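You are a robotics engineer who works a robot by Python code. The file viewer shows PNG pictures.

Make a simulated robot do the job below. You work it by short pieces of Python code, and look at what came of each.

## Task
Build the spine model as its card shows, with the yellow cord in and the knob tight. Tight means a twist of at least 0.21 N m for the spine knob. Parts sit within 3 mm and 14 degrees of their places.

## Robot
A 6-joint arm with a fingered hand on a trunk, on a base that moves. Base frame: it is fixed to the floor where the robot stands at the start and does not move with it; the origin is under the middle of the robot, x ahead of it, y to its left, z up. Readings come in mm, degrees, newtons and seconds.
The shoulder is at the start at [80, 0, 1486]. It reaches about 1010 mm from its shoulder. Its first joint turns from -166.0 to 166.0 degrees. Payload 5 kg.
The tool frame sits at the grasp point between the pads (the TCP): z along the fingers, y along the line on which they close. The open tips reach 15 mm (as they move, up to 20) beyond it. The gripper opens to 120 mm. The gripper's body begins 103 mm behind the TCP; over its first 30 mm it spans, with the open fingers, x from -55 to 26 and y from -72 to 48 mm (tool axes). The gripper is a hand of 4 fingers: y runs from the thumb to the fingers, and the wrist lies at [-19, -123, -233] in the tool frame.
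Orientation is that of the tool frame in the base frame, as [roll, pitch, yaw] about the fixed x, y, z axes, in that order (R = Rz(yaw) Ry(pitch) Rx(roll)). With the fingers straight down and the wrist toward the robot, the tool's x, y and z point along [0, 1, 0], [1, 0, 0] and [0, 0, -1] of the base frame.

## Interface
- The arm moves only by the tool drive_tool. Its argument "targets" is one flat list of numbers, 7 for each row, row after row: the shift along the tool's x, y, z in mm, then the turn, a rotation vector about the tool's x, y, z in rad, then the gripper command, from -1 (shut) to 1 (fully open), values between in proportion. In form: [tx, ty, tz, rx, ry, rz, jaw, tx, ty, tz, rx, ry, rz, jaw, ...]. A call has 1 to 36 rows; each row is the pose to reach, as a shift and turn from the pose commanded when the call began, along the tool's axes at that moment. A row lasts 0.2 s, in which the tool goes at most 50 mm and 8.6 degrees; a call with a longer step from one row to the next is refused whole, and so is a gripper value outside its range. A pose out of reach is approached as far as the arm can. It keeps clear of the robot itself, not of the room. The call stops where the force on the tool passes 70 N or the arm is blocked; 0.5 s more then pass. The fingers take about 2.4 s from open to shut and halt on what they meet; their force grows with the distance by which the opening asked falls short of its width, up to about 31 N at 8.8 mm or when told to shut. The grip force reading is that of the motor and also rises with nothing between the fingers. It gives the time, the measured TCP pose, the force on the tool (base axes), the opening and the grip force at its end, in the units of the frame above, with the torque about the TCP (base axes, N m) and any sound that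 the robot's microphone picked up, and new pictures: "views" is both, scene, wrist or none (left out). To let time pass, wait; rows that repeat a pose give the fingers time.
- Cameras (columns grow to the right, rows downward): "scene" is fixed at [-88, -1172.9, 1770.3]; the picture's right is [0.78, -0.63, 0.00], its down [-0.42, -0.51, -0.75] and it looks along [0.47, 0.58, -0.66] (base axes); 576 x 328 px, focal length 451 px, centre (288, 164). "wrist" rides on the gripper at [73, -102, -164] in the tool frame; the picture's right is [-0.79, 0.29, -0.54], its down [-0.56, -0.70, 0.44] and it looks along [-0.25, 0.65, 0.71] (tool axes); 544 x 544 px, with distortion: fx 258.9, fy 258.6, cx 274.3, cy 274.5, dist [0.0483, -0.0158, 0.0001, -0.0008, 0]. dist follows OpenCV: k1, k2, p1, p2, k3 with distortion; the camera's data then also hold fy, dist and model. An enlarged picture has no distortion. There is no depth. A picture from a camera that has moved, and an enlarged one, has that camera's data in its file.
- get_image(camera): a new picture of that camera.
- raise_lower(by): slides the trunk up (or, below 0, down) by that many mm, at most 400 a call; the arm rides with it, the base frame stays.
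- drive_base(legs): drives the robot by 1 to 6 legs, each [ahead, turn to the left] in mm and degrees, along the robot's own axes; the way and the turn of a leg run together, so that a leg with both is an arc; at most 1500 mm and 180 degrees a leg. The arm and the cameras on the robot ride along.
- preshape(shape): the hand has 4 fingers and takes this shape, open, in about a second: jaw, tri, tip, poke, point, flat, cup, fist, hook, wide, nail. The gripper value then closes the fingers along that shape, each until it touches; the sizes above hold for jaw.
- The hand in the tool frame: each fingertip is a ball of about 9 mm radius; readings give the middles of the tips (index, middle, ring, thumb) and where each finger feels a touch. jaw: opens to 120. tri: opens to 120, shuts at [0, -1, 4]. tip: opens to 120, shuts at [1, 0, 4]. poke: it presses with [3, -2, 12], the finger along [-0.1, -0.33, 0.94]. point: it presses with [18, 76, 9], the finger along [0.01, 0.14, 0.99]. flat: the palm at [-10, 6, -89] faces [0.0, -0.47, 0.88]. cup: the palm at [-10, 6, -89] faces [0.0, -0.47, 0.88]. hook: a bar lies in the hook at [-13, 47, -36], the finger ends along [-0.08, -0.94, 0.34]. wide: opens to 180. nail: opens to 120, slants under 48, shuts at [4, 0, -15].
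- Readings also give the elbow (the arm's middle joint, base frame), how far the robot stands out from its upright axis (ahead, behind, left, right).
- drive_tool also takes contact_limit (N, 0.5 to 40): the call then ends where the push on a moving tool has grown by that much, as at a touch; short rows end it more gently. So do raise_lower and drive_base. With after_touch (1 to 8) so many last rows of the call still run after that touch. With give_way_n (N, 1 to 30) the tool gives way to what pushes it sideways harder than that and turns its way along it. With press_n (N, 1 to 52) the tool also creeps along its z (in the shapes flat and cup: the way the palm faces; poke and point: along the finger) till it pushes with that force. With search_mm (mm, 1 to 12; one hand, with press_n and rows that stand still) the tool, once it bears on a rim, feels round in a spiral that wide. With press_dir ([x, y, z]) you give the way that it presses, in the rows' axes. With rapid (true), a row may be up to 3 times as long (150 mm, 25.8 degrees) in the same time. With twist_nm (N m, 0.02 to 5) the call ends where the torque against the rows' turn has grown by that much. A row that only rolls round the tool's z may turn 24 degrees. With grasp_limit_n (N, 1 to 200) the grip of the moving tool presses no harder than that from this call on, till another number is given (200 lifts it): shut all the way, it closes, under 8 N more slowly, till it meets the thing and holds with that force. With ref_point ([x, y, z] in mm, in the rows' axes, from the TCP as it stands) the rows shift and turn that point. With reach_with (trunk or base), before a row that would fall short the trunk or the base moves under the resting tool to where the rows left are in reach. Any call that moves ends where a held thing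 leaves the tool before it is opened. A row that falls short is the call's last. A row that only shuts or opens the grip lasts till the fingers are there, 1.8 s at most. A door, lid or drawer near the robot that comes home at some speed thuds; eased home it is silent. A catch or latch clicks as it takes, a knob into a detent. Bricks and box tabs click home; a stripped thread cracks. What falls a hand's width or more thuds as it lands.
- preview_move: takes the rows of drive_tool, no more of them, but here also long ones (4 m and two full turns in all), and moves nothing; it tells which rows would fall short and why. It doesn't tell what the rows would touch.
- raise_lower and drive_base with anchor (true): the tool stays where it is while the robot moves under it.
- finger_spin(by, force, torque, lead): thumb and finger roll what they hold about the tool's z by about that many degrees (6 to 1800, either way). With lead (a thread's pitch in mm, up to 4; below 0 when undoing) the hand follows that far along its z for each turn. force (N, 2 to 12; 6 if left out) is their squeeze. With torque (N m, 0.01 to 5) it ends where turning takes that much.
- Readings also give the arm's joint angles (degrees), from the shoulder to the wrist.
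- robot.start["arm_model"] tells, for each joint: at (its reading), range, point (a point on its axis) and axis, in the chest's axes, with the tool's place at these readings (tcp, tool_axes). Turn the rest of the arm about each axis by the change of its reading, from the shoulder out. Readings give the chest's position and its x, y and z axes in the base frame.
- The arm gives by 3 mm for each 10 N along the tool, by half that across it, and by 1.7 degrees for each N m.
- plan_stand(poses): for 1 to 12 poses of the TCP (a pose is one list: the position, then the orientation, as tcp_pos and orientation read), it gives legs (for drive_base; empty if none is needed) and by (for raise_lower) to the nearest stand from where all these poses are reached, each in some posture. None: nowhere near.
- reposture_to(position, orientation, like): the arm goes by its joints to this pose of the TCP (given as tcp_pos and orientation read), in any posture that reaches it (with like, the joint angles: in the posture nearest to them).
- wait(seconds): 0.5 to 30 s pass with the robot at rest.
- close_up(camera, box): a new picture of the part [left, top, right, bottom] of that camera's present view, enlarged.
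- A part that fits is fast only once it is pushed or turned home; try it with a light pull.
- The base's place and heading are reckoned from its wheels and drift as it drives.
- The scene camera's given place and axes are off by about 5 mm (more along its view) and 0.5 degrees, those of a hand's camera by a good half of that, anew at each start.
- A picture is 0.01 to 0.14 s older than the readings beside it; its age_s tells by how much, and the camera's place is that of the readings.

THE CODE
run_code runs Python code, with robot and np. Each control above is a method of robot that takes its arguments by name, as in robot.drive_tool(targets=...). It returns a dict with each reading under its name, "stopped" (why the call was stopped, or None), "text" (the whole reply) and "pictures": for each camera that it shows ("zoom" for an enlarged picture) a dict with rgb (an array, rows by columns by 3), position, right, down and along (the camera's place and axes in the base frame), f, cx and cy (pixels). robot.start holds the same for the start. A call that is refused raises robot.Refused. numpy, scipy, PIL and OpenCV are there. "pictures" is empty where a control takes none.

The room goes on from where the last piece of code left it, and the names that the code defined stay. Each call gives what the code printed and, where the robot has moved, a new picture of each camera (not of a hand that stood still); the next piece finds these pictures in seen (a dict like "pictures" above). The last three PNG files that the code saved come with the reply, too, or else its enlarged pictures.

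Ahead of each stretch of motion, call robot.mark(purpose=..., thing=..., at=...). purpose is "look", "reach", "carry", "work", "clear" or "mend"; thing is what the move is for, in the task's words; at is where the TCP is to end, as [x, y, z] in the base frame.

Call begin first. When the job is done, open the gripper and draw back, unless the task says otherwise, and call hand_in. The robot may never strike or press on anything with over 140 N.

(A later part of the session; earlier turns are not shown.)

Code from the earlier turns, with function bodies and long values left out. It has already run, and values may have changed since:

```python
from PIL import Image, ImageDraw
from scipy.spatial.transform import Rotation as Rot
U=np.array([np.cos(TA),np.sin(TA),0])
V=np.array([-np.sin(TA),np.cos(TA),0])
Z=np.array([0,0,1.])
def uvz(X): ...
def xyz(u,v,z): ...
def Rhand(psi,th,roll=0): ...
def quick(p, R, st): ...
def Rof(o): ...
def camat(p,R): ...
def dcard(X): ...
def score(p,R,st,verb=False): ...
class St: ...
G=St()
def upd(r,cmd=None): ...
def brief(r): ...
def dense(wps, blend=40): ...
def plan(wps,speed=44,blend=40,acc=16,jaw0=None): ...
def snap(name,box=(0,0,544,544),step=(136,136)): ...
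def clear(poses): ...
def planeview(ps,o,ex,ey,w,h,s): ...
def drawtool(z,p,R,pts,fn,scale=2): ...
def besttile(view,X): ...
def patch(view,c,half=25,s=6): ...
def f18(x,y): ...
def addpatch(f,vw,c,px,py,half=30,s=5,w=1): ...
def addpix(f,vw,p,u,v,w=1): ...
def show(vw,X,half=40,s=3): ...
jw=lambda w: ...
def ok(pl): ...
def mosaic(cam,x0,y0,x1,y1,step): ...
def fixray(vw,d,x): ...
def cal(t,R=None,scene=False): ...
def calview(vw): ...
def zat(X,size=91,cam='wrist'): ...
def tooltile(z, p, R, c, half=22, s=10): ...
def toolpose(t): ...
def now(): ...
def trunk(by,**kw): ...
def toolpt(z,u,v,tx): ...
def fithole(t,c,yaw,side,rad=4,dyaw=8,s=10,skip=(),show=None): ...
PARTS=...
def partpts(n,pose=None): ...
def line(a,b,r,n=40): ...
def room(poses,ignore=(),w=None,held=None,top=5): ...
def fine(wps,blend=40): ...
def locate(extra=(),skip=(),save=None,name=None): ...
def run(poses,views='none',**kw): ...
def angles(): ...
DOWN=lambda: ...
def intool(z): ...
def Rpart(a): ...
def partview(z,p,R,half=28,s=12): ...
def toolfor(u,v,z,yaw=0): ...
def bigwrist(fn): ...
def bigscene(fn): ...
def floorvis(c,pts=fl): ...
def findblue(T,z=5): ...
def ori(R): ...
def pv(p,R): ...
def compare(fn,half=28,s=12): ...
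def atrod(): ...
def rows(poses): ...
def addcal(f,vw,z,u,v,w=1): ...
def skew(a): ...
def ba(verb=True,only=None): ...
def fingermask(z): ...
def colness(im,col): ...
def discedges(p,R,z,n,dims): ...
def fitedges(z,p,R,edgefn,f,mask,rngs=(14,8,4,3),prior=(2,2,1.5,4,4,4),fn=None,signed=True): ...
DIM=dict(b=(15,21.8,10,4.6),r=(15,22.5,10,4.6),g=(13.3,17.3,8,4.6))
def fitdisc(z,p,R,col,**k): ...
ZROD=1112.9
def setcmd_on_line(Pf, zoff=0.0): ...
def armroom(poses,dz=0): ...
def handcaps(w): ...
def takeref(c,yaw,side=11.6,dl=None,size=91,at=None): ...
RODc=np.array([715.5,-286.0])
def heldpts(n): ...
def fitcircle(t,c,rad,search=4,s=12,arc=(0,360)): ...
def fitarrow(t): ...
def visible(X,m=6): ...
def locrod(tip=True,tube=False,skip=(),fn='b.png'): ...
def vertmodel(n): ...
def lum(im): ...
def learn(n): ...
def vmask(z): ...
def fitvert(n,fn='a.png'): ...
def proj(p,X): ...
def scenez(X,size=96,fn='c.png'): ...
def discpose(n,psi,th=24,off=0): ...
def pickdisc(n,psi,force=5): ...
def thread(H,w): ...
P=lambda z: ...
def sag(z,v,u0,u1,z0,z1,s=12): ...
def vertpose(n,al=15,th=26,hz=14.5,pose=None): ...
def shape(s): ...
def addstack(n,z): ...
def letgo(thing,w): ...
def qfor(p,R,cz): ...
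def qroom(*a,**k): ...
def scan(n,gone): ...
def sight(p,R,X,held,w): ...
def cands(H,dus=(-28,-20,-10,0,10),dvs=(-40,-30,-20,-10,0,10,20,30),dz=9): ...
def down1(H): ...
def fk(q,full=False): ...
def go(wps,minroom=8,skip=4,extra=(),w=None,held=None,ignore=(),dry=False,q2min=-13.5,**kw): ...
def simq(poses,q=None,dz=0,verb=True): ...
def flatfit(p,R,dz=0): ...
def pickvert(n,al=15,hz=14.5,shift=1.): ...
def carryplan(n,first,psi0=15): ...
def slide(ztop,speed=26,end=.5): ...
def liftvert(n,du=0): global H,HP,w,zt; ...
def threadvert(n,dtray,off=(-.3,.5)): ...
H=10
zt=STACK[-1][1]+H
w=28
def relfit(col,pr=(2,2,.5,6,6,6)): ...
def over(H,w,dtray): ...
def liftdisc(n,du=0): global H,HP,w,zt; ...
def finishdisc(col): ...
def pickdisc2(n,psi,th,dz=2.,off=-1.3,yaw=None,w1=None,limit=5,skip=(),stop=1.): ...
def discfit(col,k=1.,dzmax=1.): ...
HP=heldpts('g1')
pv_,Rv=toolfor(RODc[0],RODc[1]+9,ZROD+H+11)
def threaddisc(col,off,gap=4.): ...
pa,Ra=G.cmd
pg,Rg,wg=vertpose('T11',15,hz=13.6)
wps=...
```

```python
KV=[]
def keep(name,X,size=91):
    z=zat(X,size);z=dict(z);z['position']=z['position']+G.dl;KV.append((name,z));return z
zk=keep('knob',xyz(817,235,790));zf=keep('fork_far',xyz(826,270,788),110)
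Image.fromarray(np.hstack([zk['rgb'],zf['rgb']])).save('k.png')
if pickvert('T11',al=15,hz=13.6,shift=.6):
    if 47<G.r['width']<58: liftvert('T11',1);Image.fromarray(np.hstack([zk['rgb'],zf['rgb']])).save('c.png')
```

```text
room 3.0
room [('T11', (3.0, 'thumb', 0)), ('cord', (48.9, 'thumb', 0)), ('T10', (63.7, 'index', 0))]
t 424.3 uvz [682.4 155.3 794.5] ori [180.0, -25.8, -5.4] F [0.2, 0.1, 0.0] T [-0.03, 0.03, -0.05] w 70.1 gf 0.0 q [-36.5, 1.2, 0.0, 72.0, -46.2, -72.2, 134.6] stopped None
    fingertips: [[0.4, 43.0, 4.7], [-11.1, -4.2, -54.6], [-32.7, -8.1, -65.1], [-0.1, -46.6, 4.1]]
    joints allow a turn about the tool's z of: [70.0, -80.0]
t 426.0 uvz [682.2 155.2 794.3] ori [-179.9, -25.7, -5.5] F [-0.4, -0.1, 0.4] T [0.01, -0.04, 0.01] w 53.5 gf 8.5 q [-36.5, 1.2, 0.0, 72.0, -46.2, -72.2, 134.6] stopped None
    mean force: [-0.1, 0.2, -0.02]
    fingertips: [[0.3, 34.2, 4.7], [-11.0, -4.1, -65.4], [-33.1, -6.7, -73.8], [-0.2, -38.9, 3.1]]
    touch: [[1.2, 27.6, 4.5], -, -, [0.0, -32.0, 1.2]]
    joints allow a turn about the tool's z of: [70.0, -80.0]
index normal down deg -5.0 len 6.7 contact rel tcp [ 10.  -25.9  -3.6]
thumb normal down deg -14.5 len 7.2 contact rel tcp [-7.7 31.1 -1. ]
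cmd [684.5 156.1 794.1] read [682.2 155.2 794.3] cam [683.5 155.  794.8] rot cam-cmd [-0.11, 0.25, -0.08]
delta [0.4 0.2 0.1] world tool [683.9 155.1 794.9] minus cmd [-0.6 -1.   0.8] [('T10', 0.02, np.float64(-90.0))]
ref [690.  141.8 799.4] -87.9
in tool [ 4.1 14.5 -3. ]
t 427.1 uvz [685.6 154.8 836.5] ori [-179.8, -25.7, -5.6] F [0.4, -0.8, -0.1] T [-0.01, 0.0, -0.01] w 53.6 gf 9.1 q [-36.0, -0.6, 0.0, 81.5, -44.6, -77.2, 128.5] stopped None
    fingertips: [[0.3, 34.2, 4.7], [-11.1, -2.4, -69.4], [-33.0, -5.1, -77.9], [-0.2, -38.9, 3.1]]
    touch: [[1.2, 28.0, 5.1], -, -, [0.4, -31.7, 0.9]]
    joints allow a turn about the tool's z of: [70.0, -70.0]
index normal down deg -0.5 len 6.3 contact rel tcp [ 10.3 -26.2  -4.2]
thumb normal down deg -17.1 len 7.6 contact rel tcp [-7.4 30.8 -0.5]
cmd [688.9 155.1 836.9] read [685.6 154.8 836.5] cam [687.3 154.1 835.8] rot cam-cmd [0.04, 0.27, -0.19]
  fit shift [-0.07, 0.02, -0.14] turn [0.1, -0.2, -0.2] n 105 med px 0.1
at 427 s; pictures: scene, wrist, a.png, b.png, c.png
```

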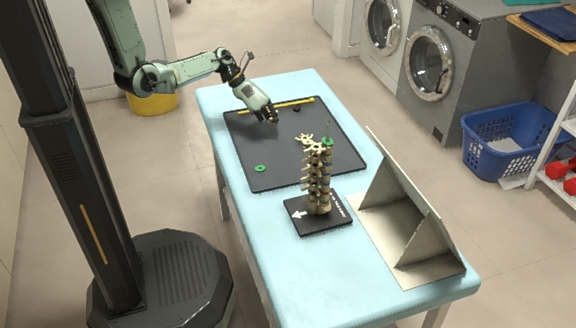

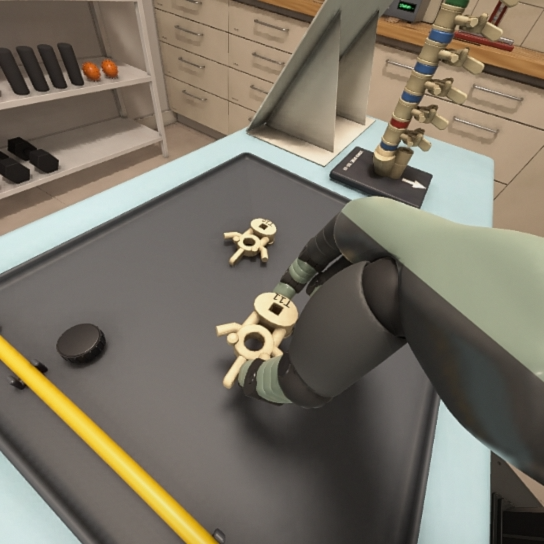

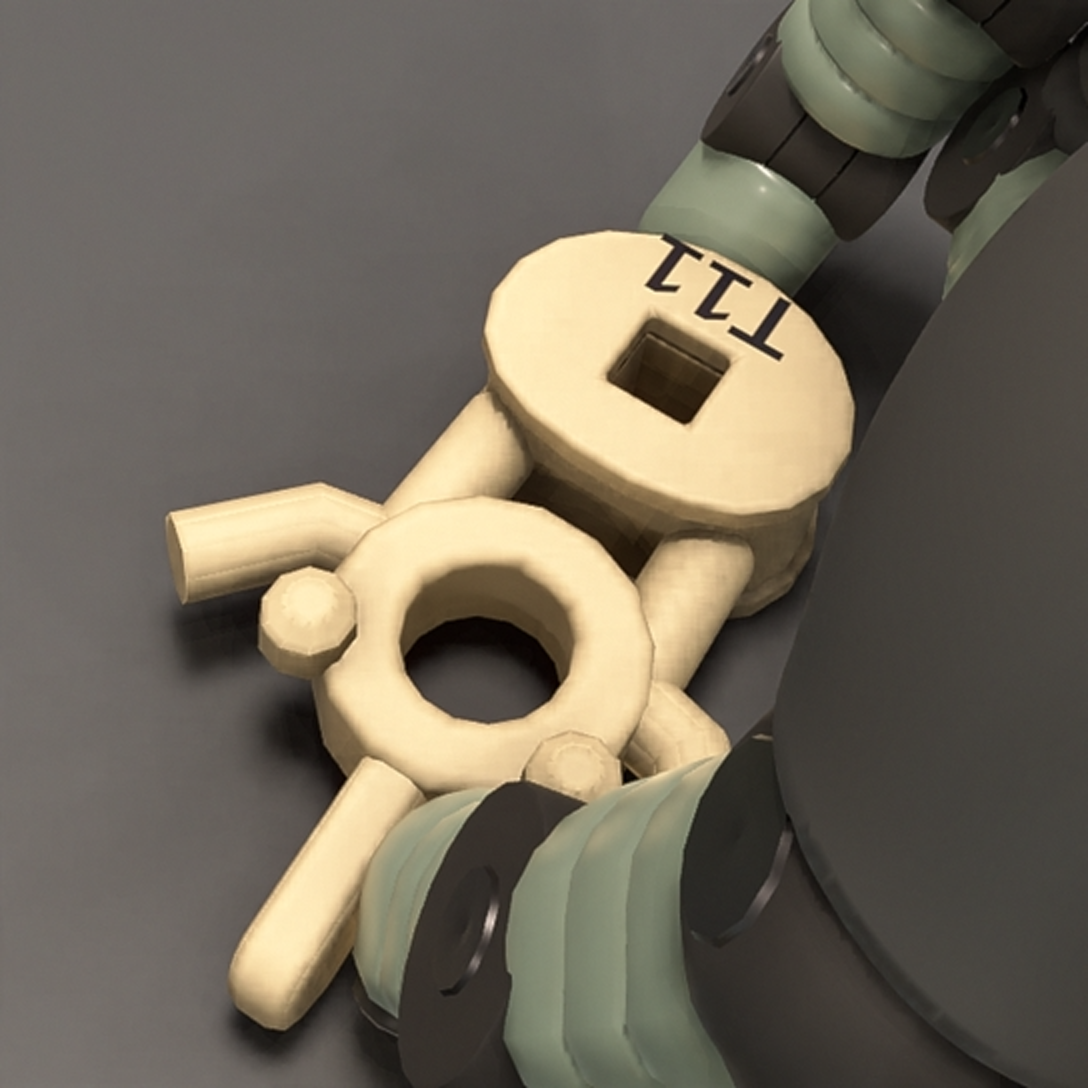

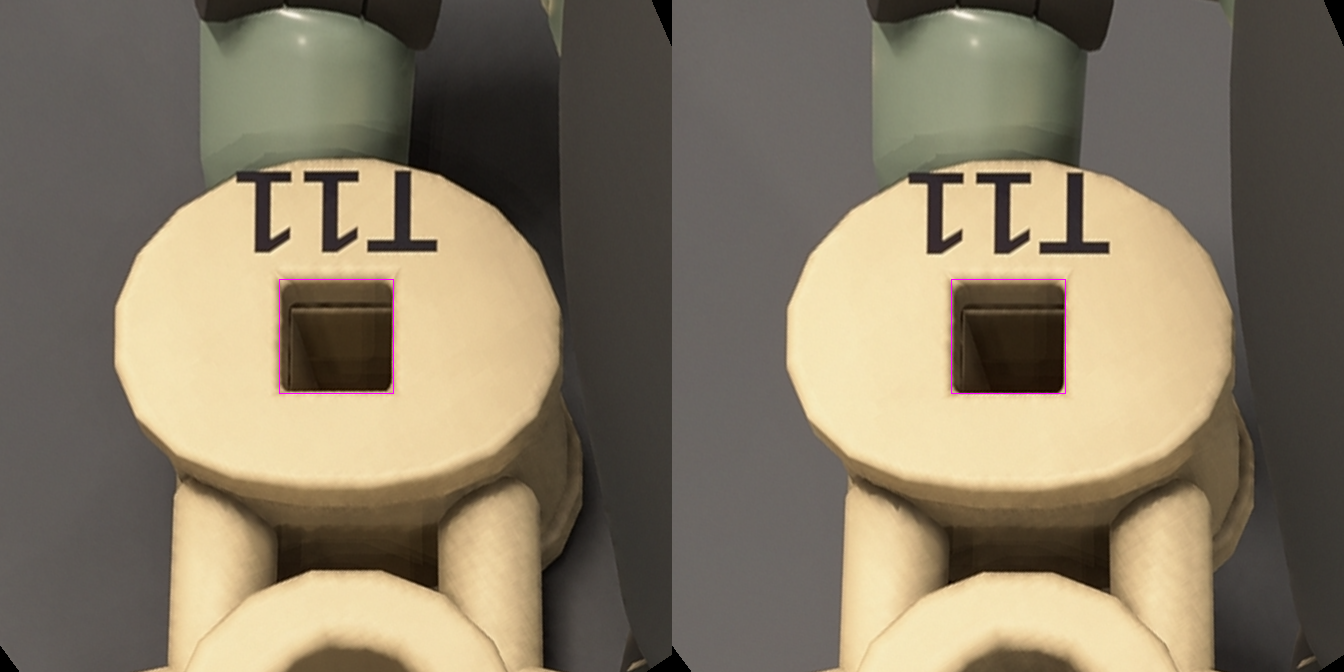

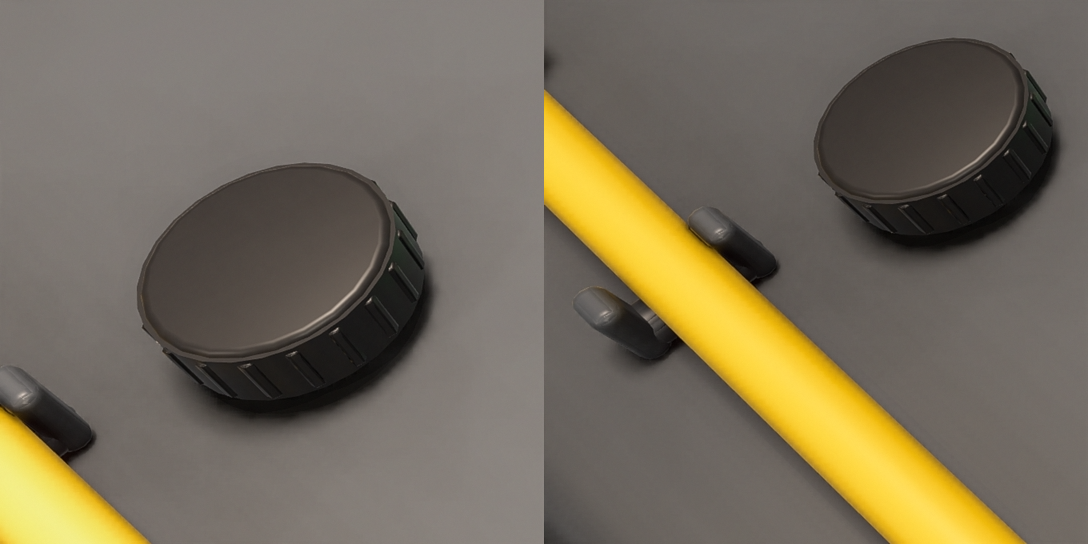

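```python
def carryplan(n,first,dv=-28):
    pv_,Rv=toolfor(RODc[0]-1,RODc[1]+dv,ZROD+H+9.5)
    return first+[(xyz(668,-225,1144),Rhand(84,26),-1,45),(xyz(674,-305,1148),Rhand(98,26),-1,25),(pv_,Rv,-1)]
wps=carryplan('T11',[(xyz(715,100,905),Rhand(26,26),-1,50),(xyz(735,-70,1025),Rhand(56,26),-1,60)])
if go(wps,held=HP,w=w,minroom=7): atrod();G.hp,G.hR=fitvert('T11');locrod(fn='c.png');dTray=G.dl.copy();locate();dTray=dTray-G.dl;G.wp=G.wp+dTray;print(uvz(dTray))
```

```text
rows 17 ikerr 0.0001 maxstep 18.7 min [ -34.4   -9.8    0.    74.6  -44.5 -112.4  -39.1] max [ 54.9  38.7   0.  117.1  48.7 -60.9 125.5] end [  53.4   38.7    0.    74.6   47.4 -111.   -39.1]
arm room [('rod', (186, 9)), ('rim', (198, 0)), ('cord', (199, 0))]
room [('rod', (10.4, 'held', 49)), ('stack', (70.1, 'ring', 32)), ('T10', (76.1, 'index', 0)), ('cord', (94.0, 'held', 0)), ('knob', (111.9, 'held', 0))]
t 431.0 uvz [ 700.4 -317.6 1140.9] ori [-179.6, -25.1, 82.5] F [0.7, -0.2, -0.5] T [0.01, 0.0, 0.0] w 53.5 gf 9.4 q [53.1, 38.1, 0.0, 76.1, 47.2, -111.2, -38.5] stopped None
    fingertips: [[0.3, 34.2, 4.7], [-11.1, -2.4, -69.4], [-33.0, -5.1, -77.9], [-0.1, -38.2, 3.4]]
    touch: [[0.2, 28.4, 5.3], -, -, [-0.6, -31.7, 1.6]]
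    joints allow a turn about the tool's z of: [70.0, -20.0]
index normal down deg 5.4 len 5.8 contact rel tcp [27.1  8.7 -4.9]
thumb normal down deg -11.7 len 6.8 contact rel tcp [-30.9  -7.   -1.5]
cmd [ 701.  -319.7 1140.1] read [ 700.4 -317.6 1140.9] cam [ 700.2 -317.8 1141.5] rot cam-cmd [-0.39, 0.09, -0.09]
pred tip px [403.5 548.4]
  fit shift [0.01, 0.27, -0.68] turn [-0.4, -0.1, 0.1] n 90 med px 0.13
cmd [ 701.  -319.7 1140.1] read [ 700.4 -317.6 1140.9] cam [ 700.2 -317.8 1141.5] rot cam-cmd [-0.39, 0.09, -0.09]
delta [ 0.2 -1.3 -0. ] world tool [ 700.4 -319.1 1141.5] minus cmd [-0.6  0.6  1.4] [('T10', 0.09, np.float64(-90.8)), ('g0', 0.12, np.float64(89.3))]
ROD delta [ 0.3 -0.9 -0.3] world tool [ 700.5 -318.7 1141.2] minus cmd [-0.6  1.   1.1] [('T10', 0.16), ('g0', 0.32), ('arrow', 0.54), ('tip', 0.02)]
cmd [ 701.  -319.7 1140.1] read [ 700.4 -317.6 1140.9] cam [ 700.2 -317.8 1141.5] rot cam-cmd [-0.39, 0.09, -0.09]
delta [ 0.2 -1.3 -0. ] world tool [ 700.4 -319.1 1141.5] minus cmd [-0.6  0.6  1.4] [('T10', 0.09, np.float64(-90.3)), ('g0', 0.12, np.float64(89.2))]
[ 0.   0.4 -0.3]
at 431 s; pictures: scene, wrist, b.png, a.png, c.png
```

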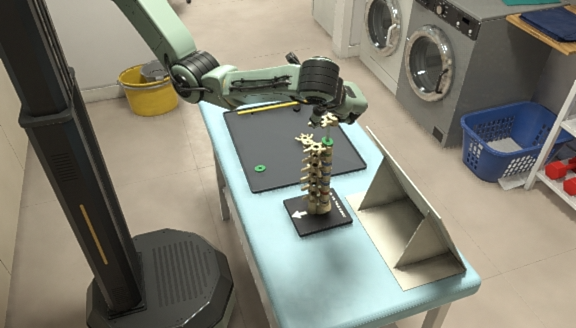

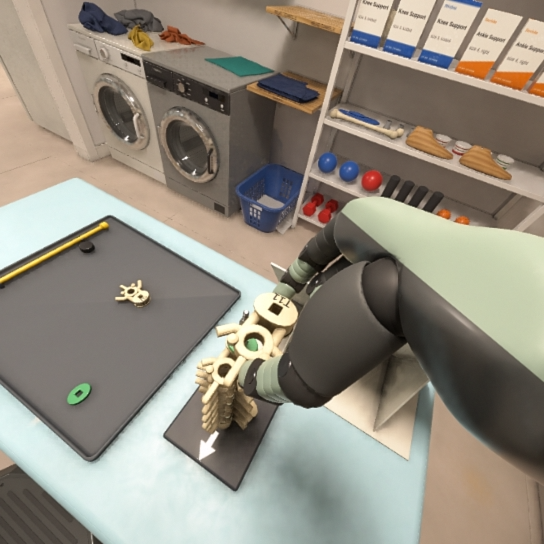

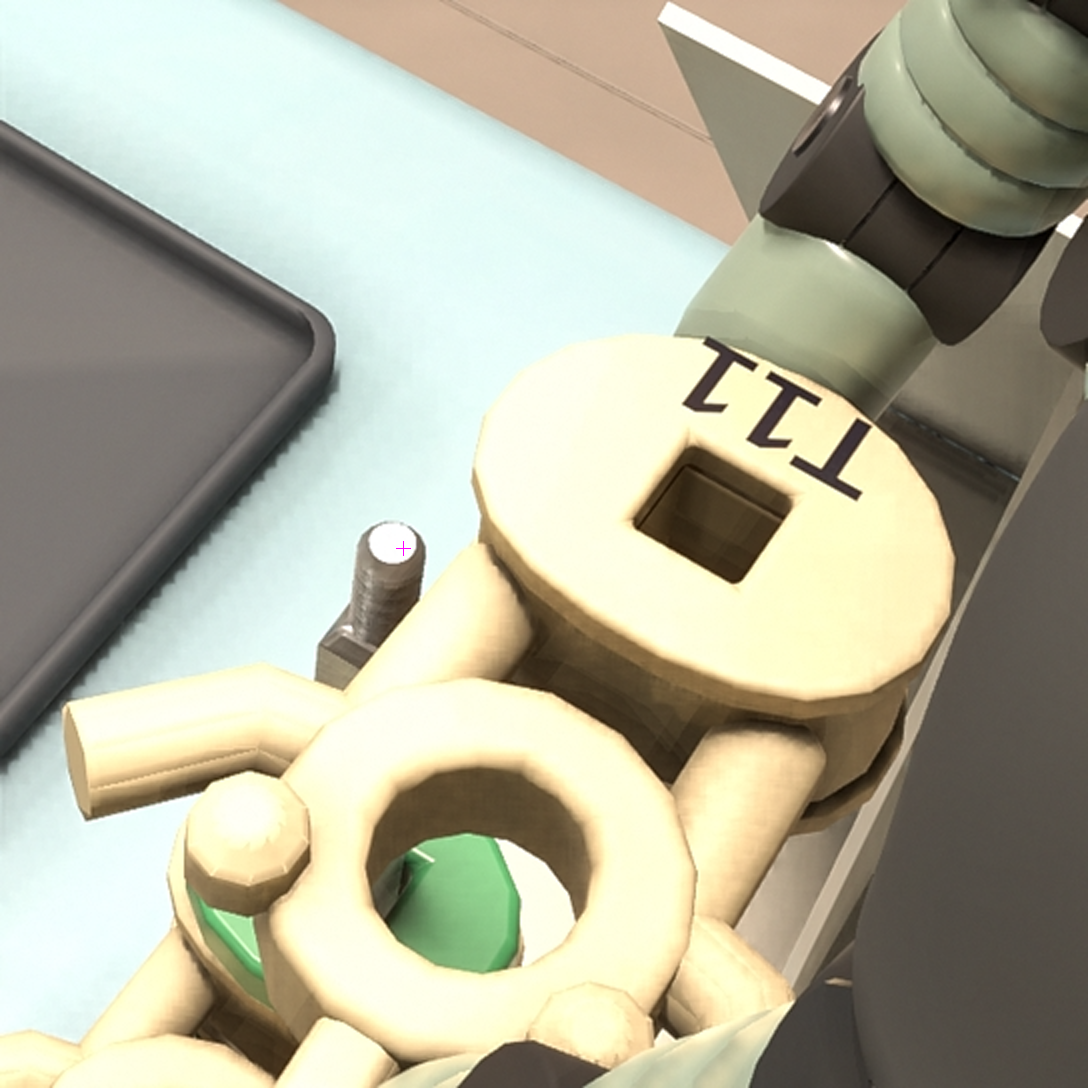

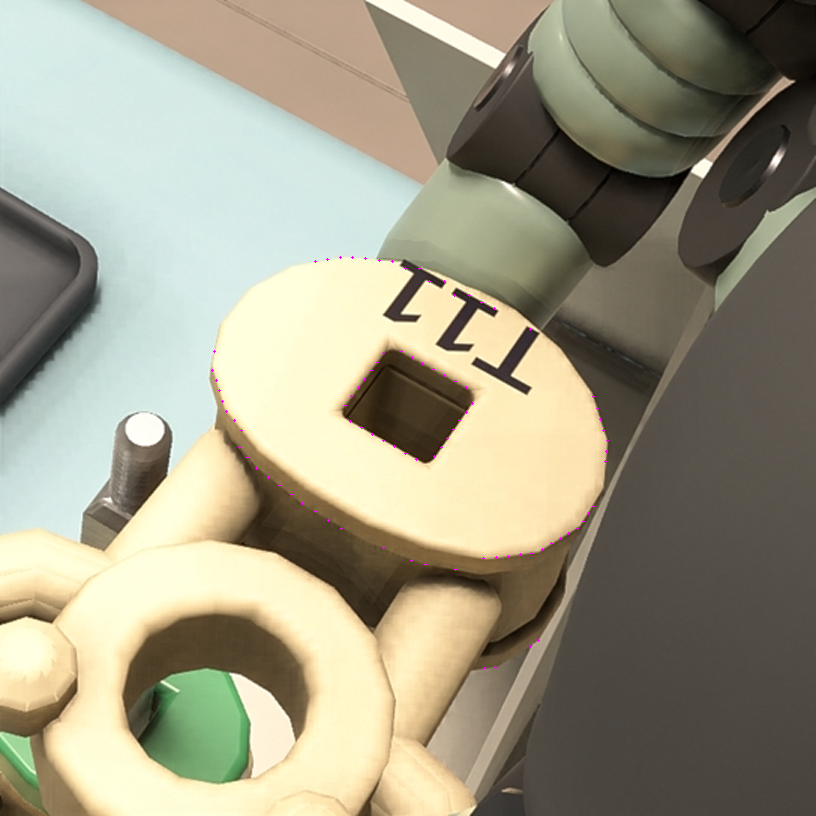

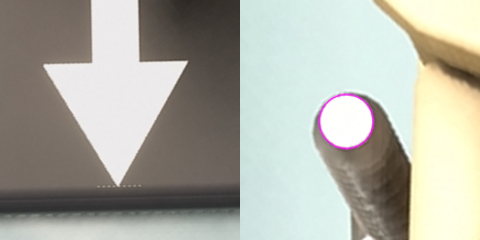

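```python
if threadvert('T11',uvz(dTray),off=(-.1,.5)):
    F=uvz(np.array(G.r['contact_force']))
    if np.hypot(*F[:2])<4:
        G.cmd=(G.wp.copy(),G.cmd[1]);G.off=np.array([.1,0.])+.2*F[:2];slide(zt,end=.6);scenez(xyz(*RODc,zt-25),64,'c.png')
```

```text
tilt of hand 26.2
room [('rod', (8.0, 'index', 1)), ('stack', (12.0, 'index', 0))]
t 432.3 uvz [ 702.  -289.4 1131.9] ori [-179.6, -26.3, 82.3] F [0.2, -0.7, -0.7] T [0.0, 0.0, 0.01] w 53.5 gf 8.9 q [51.6, 35.1, 0.0, 79.6, 47.9, -111.0, -36.2] stopped None
    fingertips: [[0.3, 34.2, 4.7], [-11.1, -2.4, -69.4], [-33.0, -5.1, -77.9], [-0.1, -38.2, 3.4]]
    touch: [[-0.4, 28.3, 4.8], -, -, [-0.3, -31.9, 2.1]]
    joints allow a turn about the tool's z of: [70.0, -20.0]
cmd [ 701.8 -291.3 1134.6] read [ 702.  -289.4 1131.9] cam [ 703.9 -291.1 1133.2] rot cam-cmd [-0.02, 0.32, 0.18]
delta [-1.3 -0.9  0.1] world tool [ 702.6 -292.  1133.3] minus cmd [ 0.7 -0.7 -1.3] [('T10', 0.2, np.float64(-91.0)), ('g0', 0.25, np.float64(90.0))]
hole bottom minus tip [0.6 0.2 1.9] part rot [-0.   0.3  0.2]
t 434.7 uvz [ 700.6 -289.7 1082.7] ori [-179.7, -26.5, 82.6] F [0.9, 0.7, -0.9] T [-0.01, -0.02, 0.03] w 53.5 gf 9.7 q [51.7, 33.2, 0.0, 74.3, 46.2, -106.3, -41.7] stopped None
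    fingertips: [[0.5, 35.1, 4.4], [-11.1, -2.4, -69.4], [-33.0, -5.1, -77.9], [0.2, -38.0, 4.0]]
    touch: [[-0.2, 29.1, 5.3], -, -, [0.2, -31.2, 2.0]]
    joints allow a turn about the tool's z of: [90.0, -50.0]
index normal down deg 10.3 len 6.1 contact rel tcp [27.8  8.7 -5. ]
thumb normal down deg -14.4 len 7.1 contact rel tcp [-30.6  -6.   -1.6]
cmd [ 701.5 -291.1 1084.2] read [ 700.6 -289.7 1082.7] cam [ 702.3 -292.  1083. ] rot cam-cmd [0.09, 0.3, 0.13]
  fit shift [0.79, 0.56, -0.95] turn [0.0, -0.1, -0.7] n 96 med px 0.25
cmd [ 701.5 -291.1 1084.2] read [ 700.6 -289.7 1082.7] cam [ 702.3 -292.  1083. ] rot cam-cmd [0.09, 0.3, 0.13]
delta [-1.  -0.8  0.2] world tool [ 701.3 -292.8 1083.2] minus cmd [-0.2 -1.7 -0.9] [('T10', 0.28, np.float64(-91.1)), ('g0', 0.33, np.float64(89.3))]
ROD delta [-0.8 -0.6 -0.1] world tool [ 701.4 -292.6 1082.9] minus cmd [-0.  -1.5 -1.2] [('T10', 0.29), ('g0', 0.42), ('arrow', 0.51), ('tip', 0.03)]
ideal [ 701.9 -291.8 1084.2] force uv [ 0.6  1.  -0.9]
rows 5 ikerr 0.0001 maxstep 0.7 min [  51.9   32.7    0.    72.4   45.8 -105.6  -43.6] max [  52.    33.1    0.    73.8   46.1 -104.3  -42.4] end [  51.9   32.7    0.    72.4   45.8 -104.3  -43.6]
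t 435.9 uvz [ 702.4 -290.7 1064.8] ori [-179.7, -26.4, 82.6] F [-1.5, 1.0, 0.2] T [0.04, -0.01, 0.04] w 53.4 gf 9.4 q [51.6, 32.7, 0.0, 72.3, 45.7, -104.4, -43.5] stopped None
    fingertips: [[-0.3, 34.6, 4.5], [-11.1, -2.4, -69.4], [-33.0, -5.1, -77.9], [-0.1, -38.4, 4.1]]
    touch: [[1.2, 28.2, 5.1], -, -, [0.1, -32.4, 2.2]]
    joints allow a turn about the tool's z of: [100.0, -40.0]
index normal down deg -1.4 len 6.6 contact rel tcp [26.7  9.6 -4.2]
thumb normal down deg -16.3 len 6.3 contact rel tcp [-31.8  -6.3  -1.8]
cmd [ 702.1 -291.6 1066.2] read [ 702.4 -290.7 1064.8] cam [ 703.3 -289.2 1066.5] rot cam-cmd [0.08, 0.3, 0.25]
top [ 716.9 -283.3 1070.3] aim 1069.389060488068
at 436 s; pictures: scene, wrist, b.png, a.png, c.png
```

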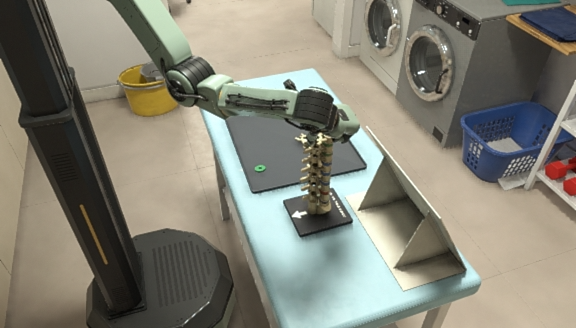

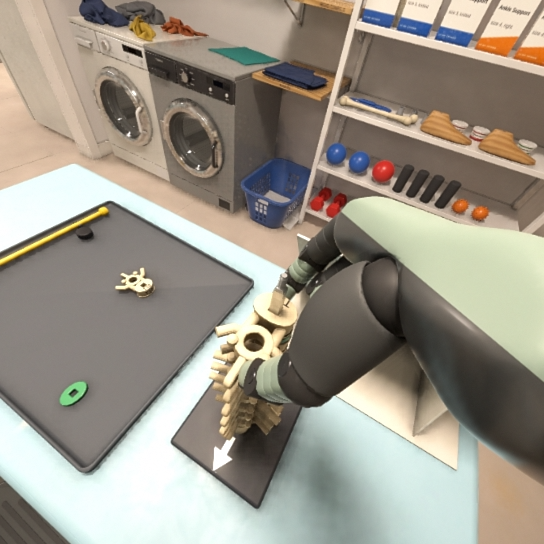

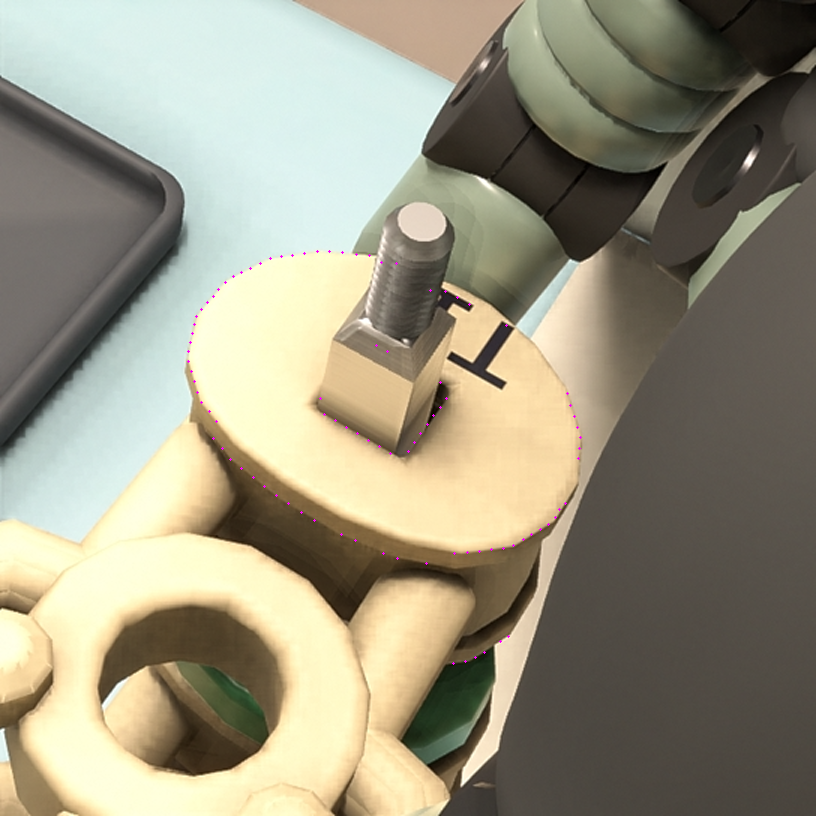

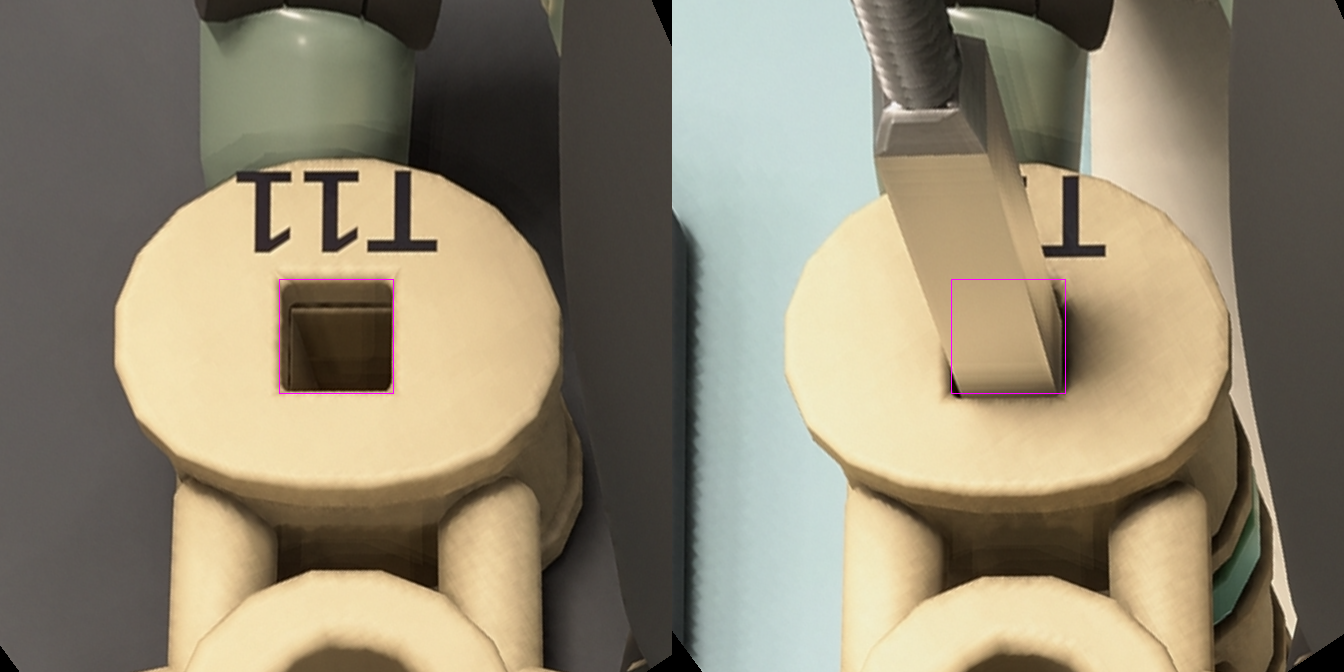

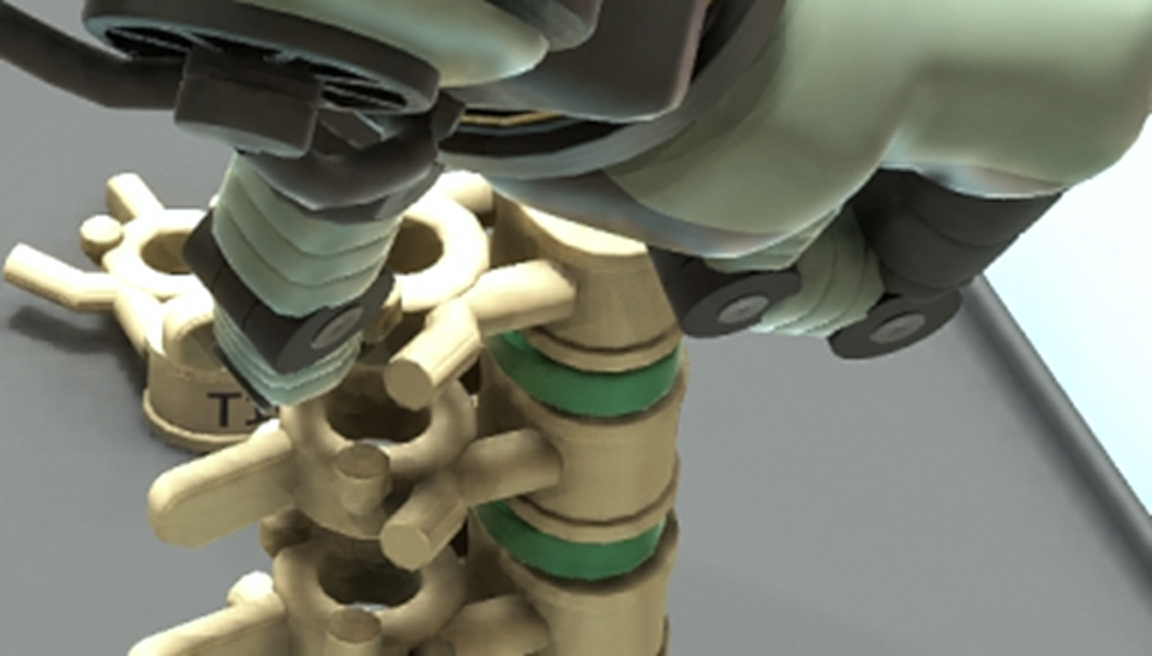

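```python
robot.mark(purpose='clear',thing='vertebra T11',at=list(G.cmd[0]-V*55+Z*30))
shape('nail');addstack('T11',1069.4);pa,Ra=G.cmd
pg,Rg=discpose('g0',-9,21,-1.5);print([np.round(qfor(pg+Z*h,Rg,G.cp[2]),1) for h in(0,23,44)]);room([(pg+Z*1.2,Rg,jw(37))],ignore=('g0',),top=3)
wps=[(pa-V*50+Z*28-U*10,Rhand(96,26),1,25),(xyz(628,-335,1102),Rhand(55,23),jw(90),45),(xyz(638,-200,1075),Rhand(4,21),jw(60),50),(xyz(650,-85,895),Rhand(-16,21),jw(42),50),(pg+Z*40+U*8-V*2,Rhand(-13,21),jw(38),16),(pg+Z*21,Rg,jw(38))]
robot.mark(purpose='reach',thing='green disc',at=list(pg))
if go(wps,minroom=9):
    locate(extra=('g0',),save='a.png');T=np.array(G.r['fingertips']);print([uvz(G.wp+G.tR@T[k])-np.array(PARTS['g0'][:3]) for k in(0,3)]);scenez(xyz(*RODc,1050),64)
```

```text
[array([-12.1, -10.4,   0. ,  81.5, -44. , -73.1, 132.2]), array([-12.1, -11.7,   0. ,  86.9, -43.2, -76. , 129.3]), array([-12.1, -12.7,   0. ,  91.5, -42.7, -78.7, 126.8])]
room [('rim', (1.1, 'ring', 0)), ('T10', (150.8, 'thumb', 0)), ('stack', (165.9, 'index', 0))]
rows 24 ikerr 0.0001 maxstep 13.1 min [ -12.1  -11.6    0.    72.1  -43.3 -104.3  -43. ] max [ 59.9  34.4   0.  129.5  45.9 -75.8 129.7] end [-12.1 -11.6   0.   86.4 -43.3 -75.8 129.5]
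arm room [('rim', (159, 23)), ('stack', (162, 0)), ('rod', (167, 0))]
room [('stack', (8.2, 'index', 39)), ('g0', (17.2, 'index', 73)), ('rim', (20.4, 'ring', 73)), ('rod', (38.6, 'index', 0)), ('card', (81.2, 'index', 0))]
NOT RUN: too near
at 437 s; pictures: scene, wrist
```

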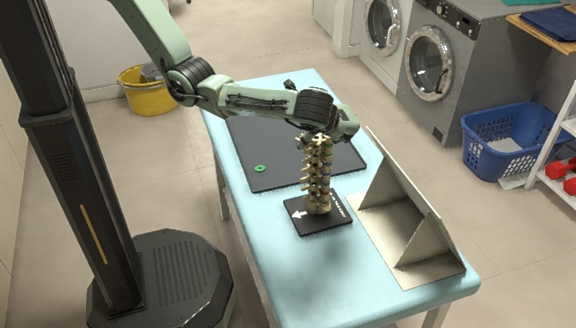

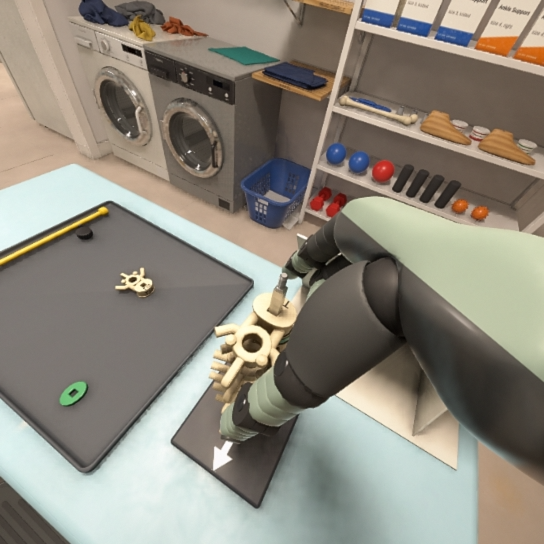

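```python
wps[2]=(xyz(636,-195,1092),Rhand(2,21),jw(60),45)
if go(wps,minroom=12):
    locate(extra=('g0',),save='a.png');T=np.array(G.r['fingertips']);print([uvz(G.wp+G.tR@T[k])-np.array(PARTS['g0'][:3]) for k in(0,3)]);scenez(xyz(*RODc,1050),64)
```

```text
rows 25 ikerr 0.0001 maxstep 12.7 min [ -12.1  -11.6    0.    72.1  -43.3 -104.3  -43. ] max [ 59.8  34.4   0.  131.4  45.9 -75.8 129.7] end [-12.1 -11.6   0.   86.4 -43.3 -75.8 129.5]
arm room [('rim', (159, 24)), ('stack', (162, 0)), ('rod', (166, 0))]
room [('g0', (17.2, 'index', 75)), ('stack', (20.0, 'index', 38)), ('rim', (20.4, 'ring', 75)), ('rod', (38.6, 'index', 0)), ('card', (81.2, 'index', 0))]
t 442.6 uvz [592.2 -51.1 793.6] ori [179.8, -20.8, -29.2] F [0.3, -0.2, 0.4] T [-0.01, 0.03, 0.03] w 38.5 gf 0.0 q [-12.4, -11.7, 0.0, 86.4, -43.4, -76.0, 129.6] stopped None
    fingertips: [[3.1, 28.5, -15.2], [-11.9, -3.8, -55.2], [-33.0, -8.1, -65.2], [3.3, -28.2, -16.9]]
    joints allow a turn about the tool's z of: [70.0, -20.0]
cmd [594.6 -50.4 793.3] read [592.2 -51.1 793.6] cam [594.  -51.5 793.4] rot cam-cmd [-0.15, 0.18, 0.12]
delta [-0.5 -0.1  0.1] world tool [593.5 -51.6 793.5] minus cmd [-1.1 -1.1  0.2] [('g0', 0.02, np.float64(89.5))]
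[array([ -3.7, -29.8,  23.3]), array([ 4.6, 26.3, 24.8])]
at 443 s; pictures: scene, wrist, a.png, c.png
```

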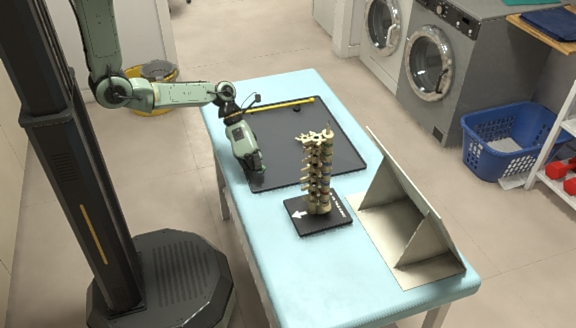

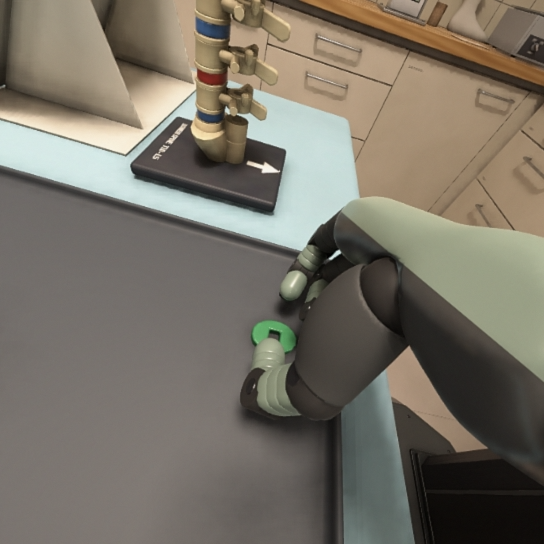

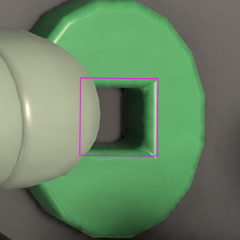

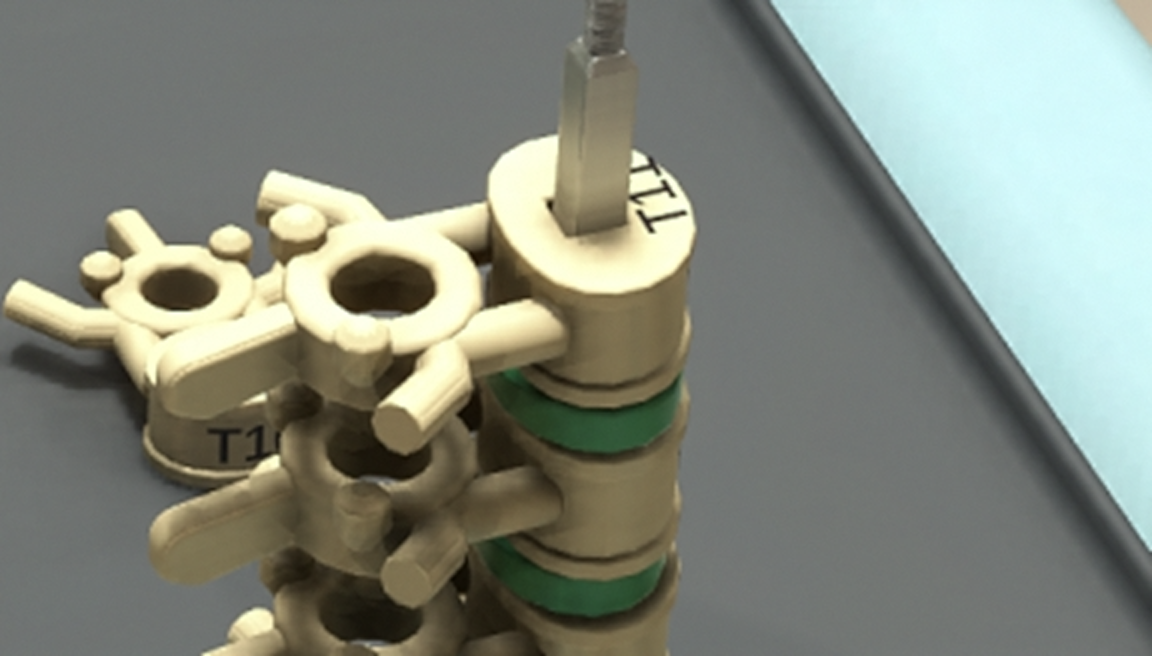

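```python
pickdisc2('g0',-8,21,dz=1.5,off=-1.5,yaw=-90.4)
if 16<G.r['width']<28 and G.r['contact_force'][2]<6: liftdisc('g0',1)
```

```text
t 443.9 uvz [594.1 -48.9 772.8] ori [179.7, -20.9, -28.4] F [0.3, -0.8, -0.8] T [0.03, -0.01, 0.03] w 38.5 gf 0.0 q [-12.5, -10.5, 0.0, 81.8, -44.1, -73.0, 131.5] stopped None
    fingertips: [[3.1, 28.5, -15.2], [-11.9, -3.8, -55.2], [-33.0, -8.1, -65.2], [3.3, -28.2, -16.9]]
    joints allow a turn about the tool's z of: [80.0, -20.0]
cmd [594.6 -50.4 774.8] read [594.1 -48.9 772.8] cam [594.5 -51.7 773.9] rot cam-cmd [-0.18, 0.12, -0.07]
delta [ 1.4  0.7 -0.7] world tool [595.9 -50.9 773.2] minus cmd [ 1.3 -0.5 -1.6] [('g0', 0.07, np.float64(90.0))]
tips [array([ -0.9, -29.2,  11.2]), array([ 6.6, 27. , 12.7])]
err [-1.3  0.5  0.6]
t 445.0 uvz [594.1 -50.5 775.2] ori [179.7, -20.9, -28.4] F [-0.4, 0.4, -0.2] T [0.01, 0.03, 0.0] w 20.0 gf 4.9 q [-12.6, -10.7, 0.0, 82.3, -44.1, -73.3, 131.4] stopped None
    mean force: [-0.22, 0.0, -0.01]
    fingertips: [[4.1, 18.0, -14.1], [-11.9, -3.8, -55.2], [-33.0, -8.1, -65.2], [2.4, -22.6, -16.0]]
    touch: [[-1.4, 11.9, -7.3], -, -, [-2.6, -15.5, -5.9]]
    joints allow a turn about the tool's z of: [80.0, -20.0]
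index normal down deg 51.5 len 10.7 contact rel tcp [ -5.6 -11.2   6.4]
thumb normal down deg 57.1 len 13.3 contact rel tcp [-2.3 16.   4.5]
cmd [593.5 -49.9 774.8] read [594.1 -50.5 775.2] cam [594.4 -50.1 776.7] rot cam-cmd [-0.25, 0.18, -0.09]
delta [0. 0. 0.] world tool [594.4 -50.1 776.7] minus cmd [ 0.8 -0.2  2. ] []
ref [590.4 -49.1 785.6] -89.9
in tool [-0.7 -0.4 -9.7]
tips over tray [14.1, 15.0]
t 446.4 uvz [602.8 -47.5 809.3] ori [179.7, -20.8, -28.4] F [-0.8, 0.8, 0.2] T [0.0, 0.03, -0.02] w 19.7 gf 5.0 q [-12.3, -11.3, 0.0, 89.1, -42.9, -77.6, 126.8] stopped None
    fingertips: [[4.3, 19.2, -13.8], [-11.8, -4.0, -67.8], [-33.0, -5.9, -76.6], [2.9, -22.2, -15.7]]
    touch: [[-1.4, 11.7, -7.1], -, -, [-2.3, -14.5, -5.4]]
    joints allow a turn about the tool's z of: [80.0, -20.0]
index normal down deg 46.1 len 11.6 contact rel tcp [ -5.5 -11.    6.2]
thumb normal down deg 55.5 len 13.9 contact rel tcp [-2.  15.   4.2]
cmd [604.4 -50.1 811.7] read [602.8 -47.5 809.3] cam [604.5 -50.6 810.2] rot cam-cmd [-0.21, 0.25, -0.14]
  fit shift [-0.1, -0.25, 0.0] turn [-0.0, -0.0, 0.7] n 75 med px 0.61
  fit shift [-1.54, 0.17, 2.5] turn [-0.4, -1.4, -0.1] n 73 med px 0.3
in hand [-0.9 -0.5 -9.8] turn [-0.4 -1.4 -0.1]
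at 446 s; pictures: scene, wrist, a.png, b.png
```

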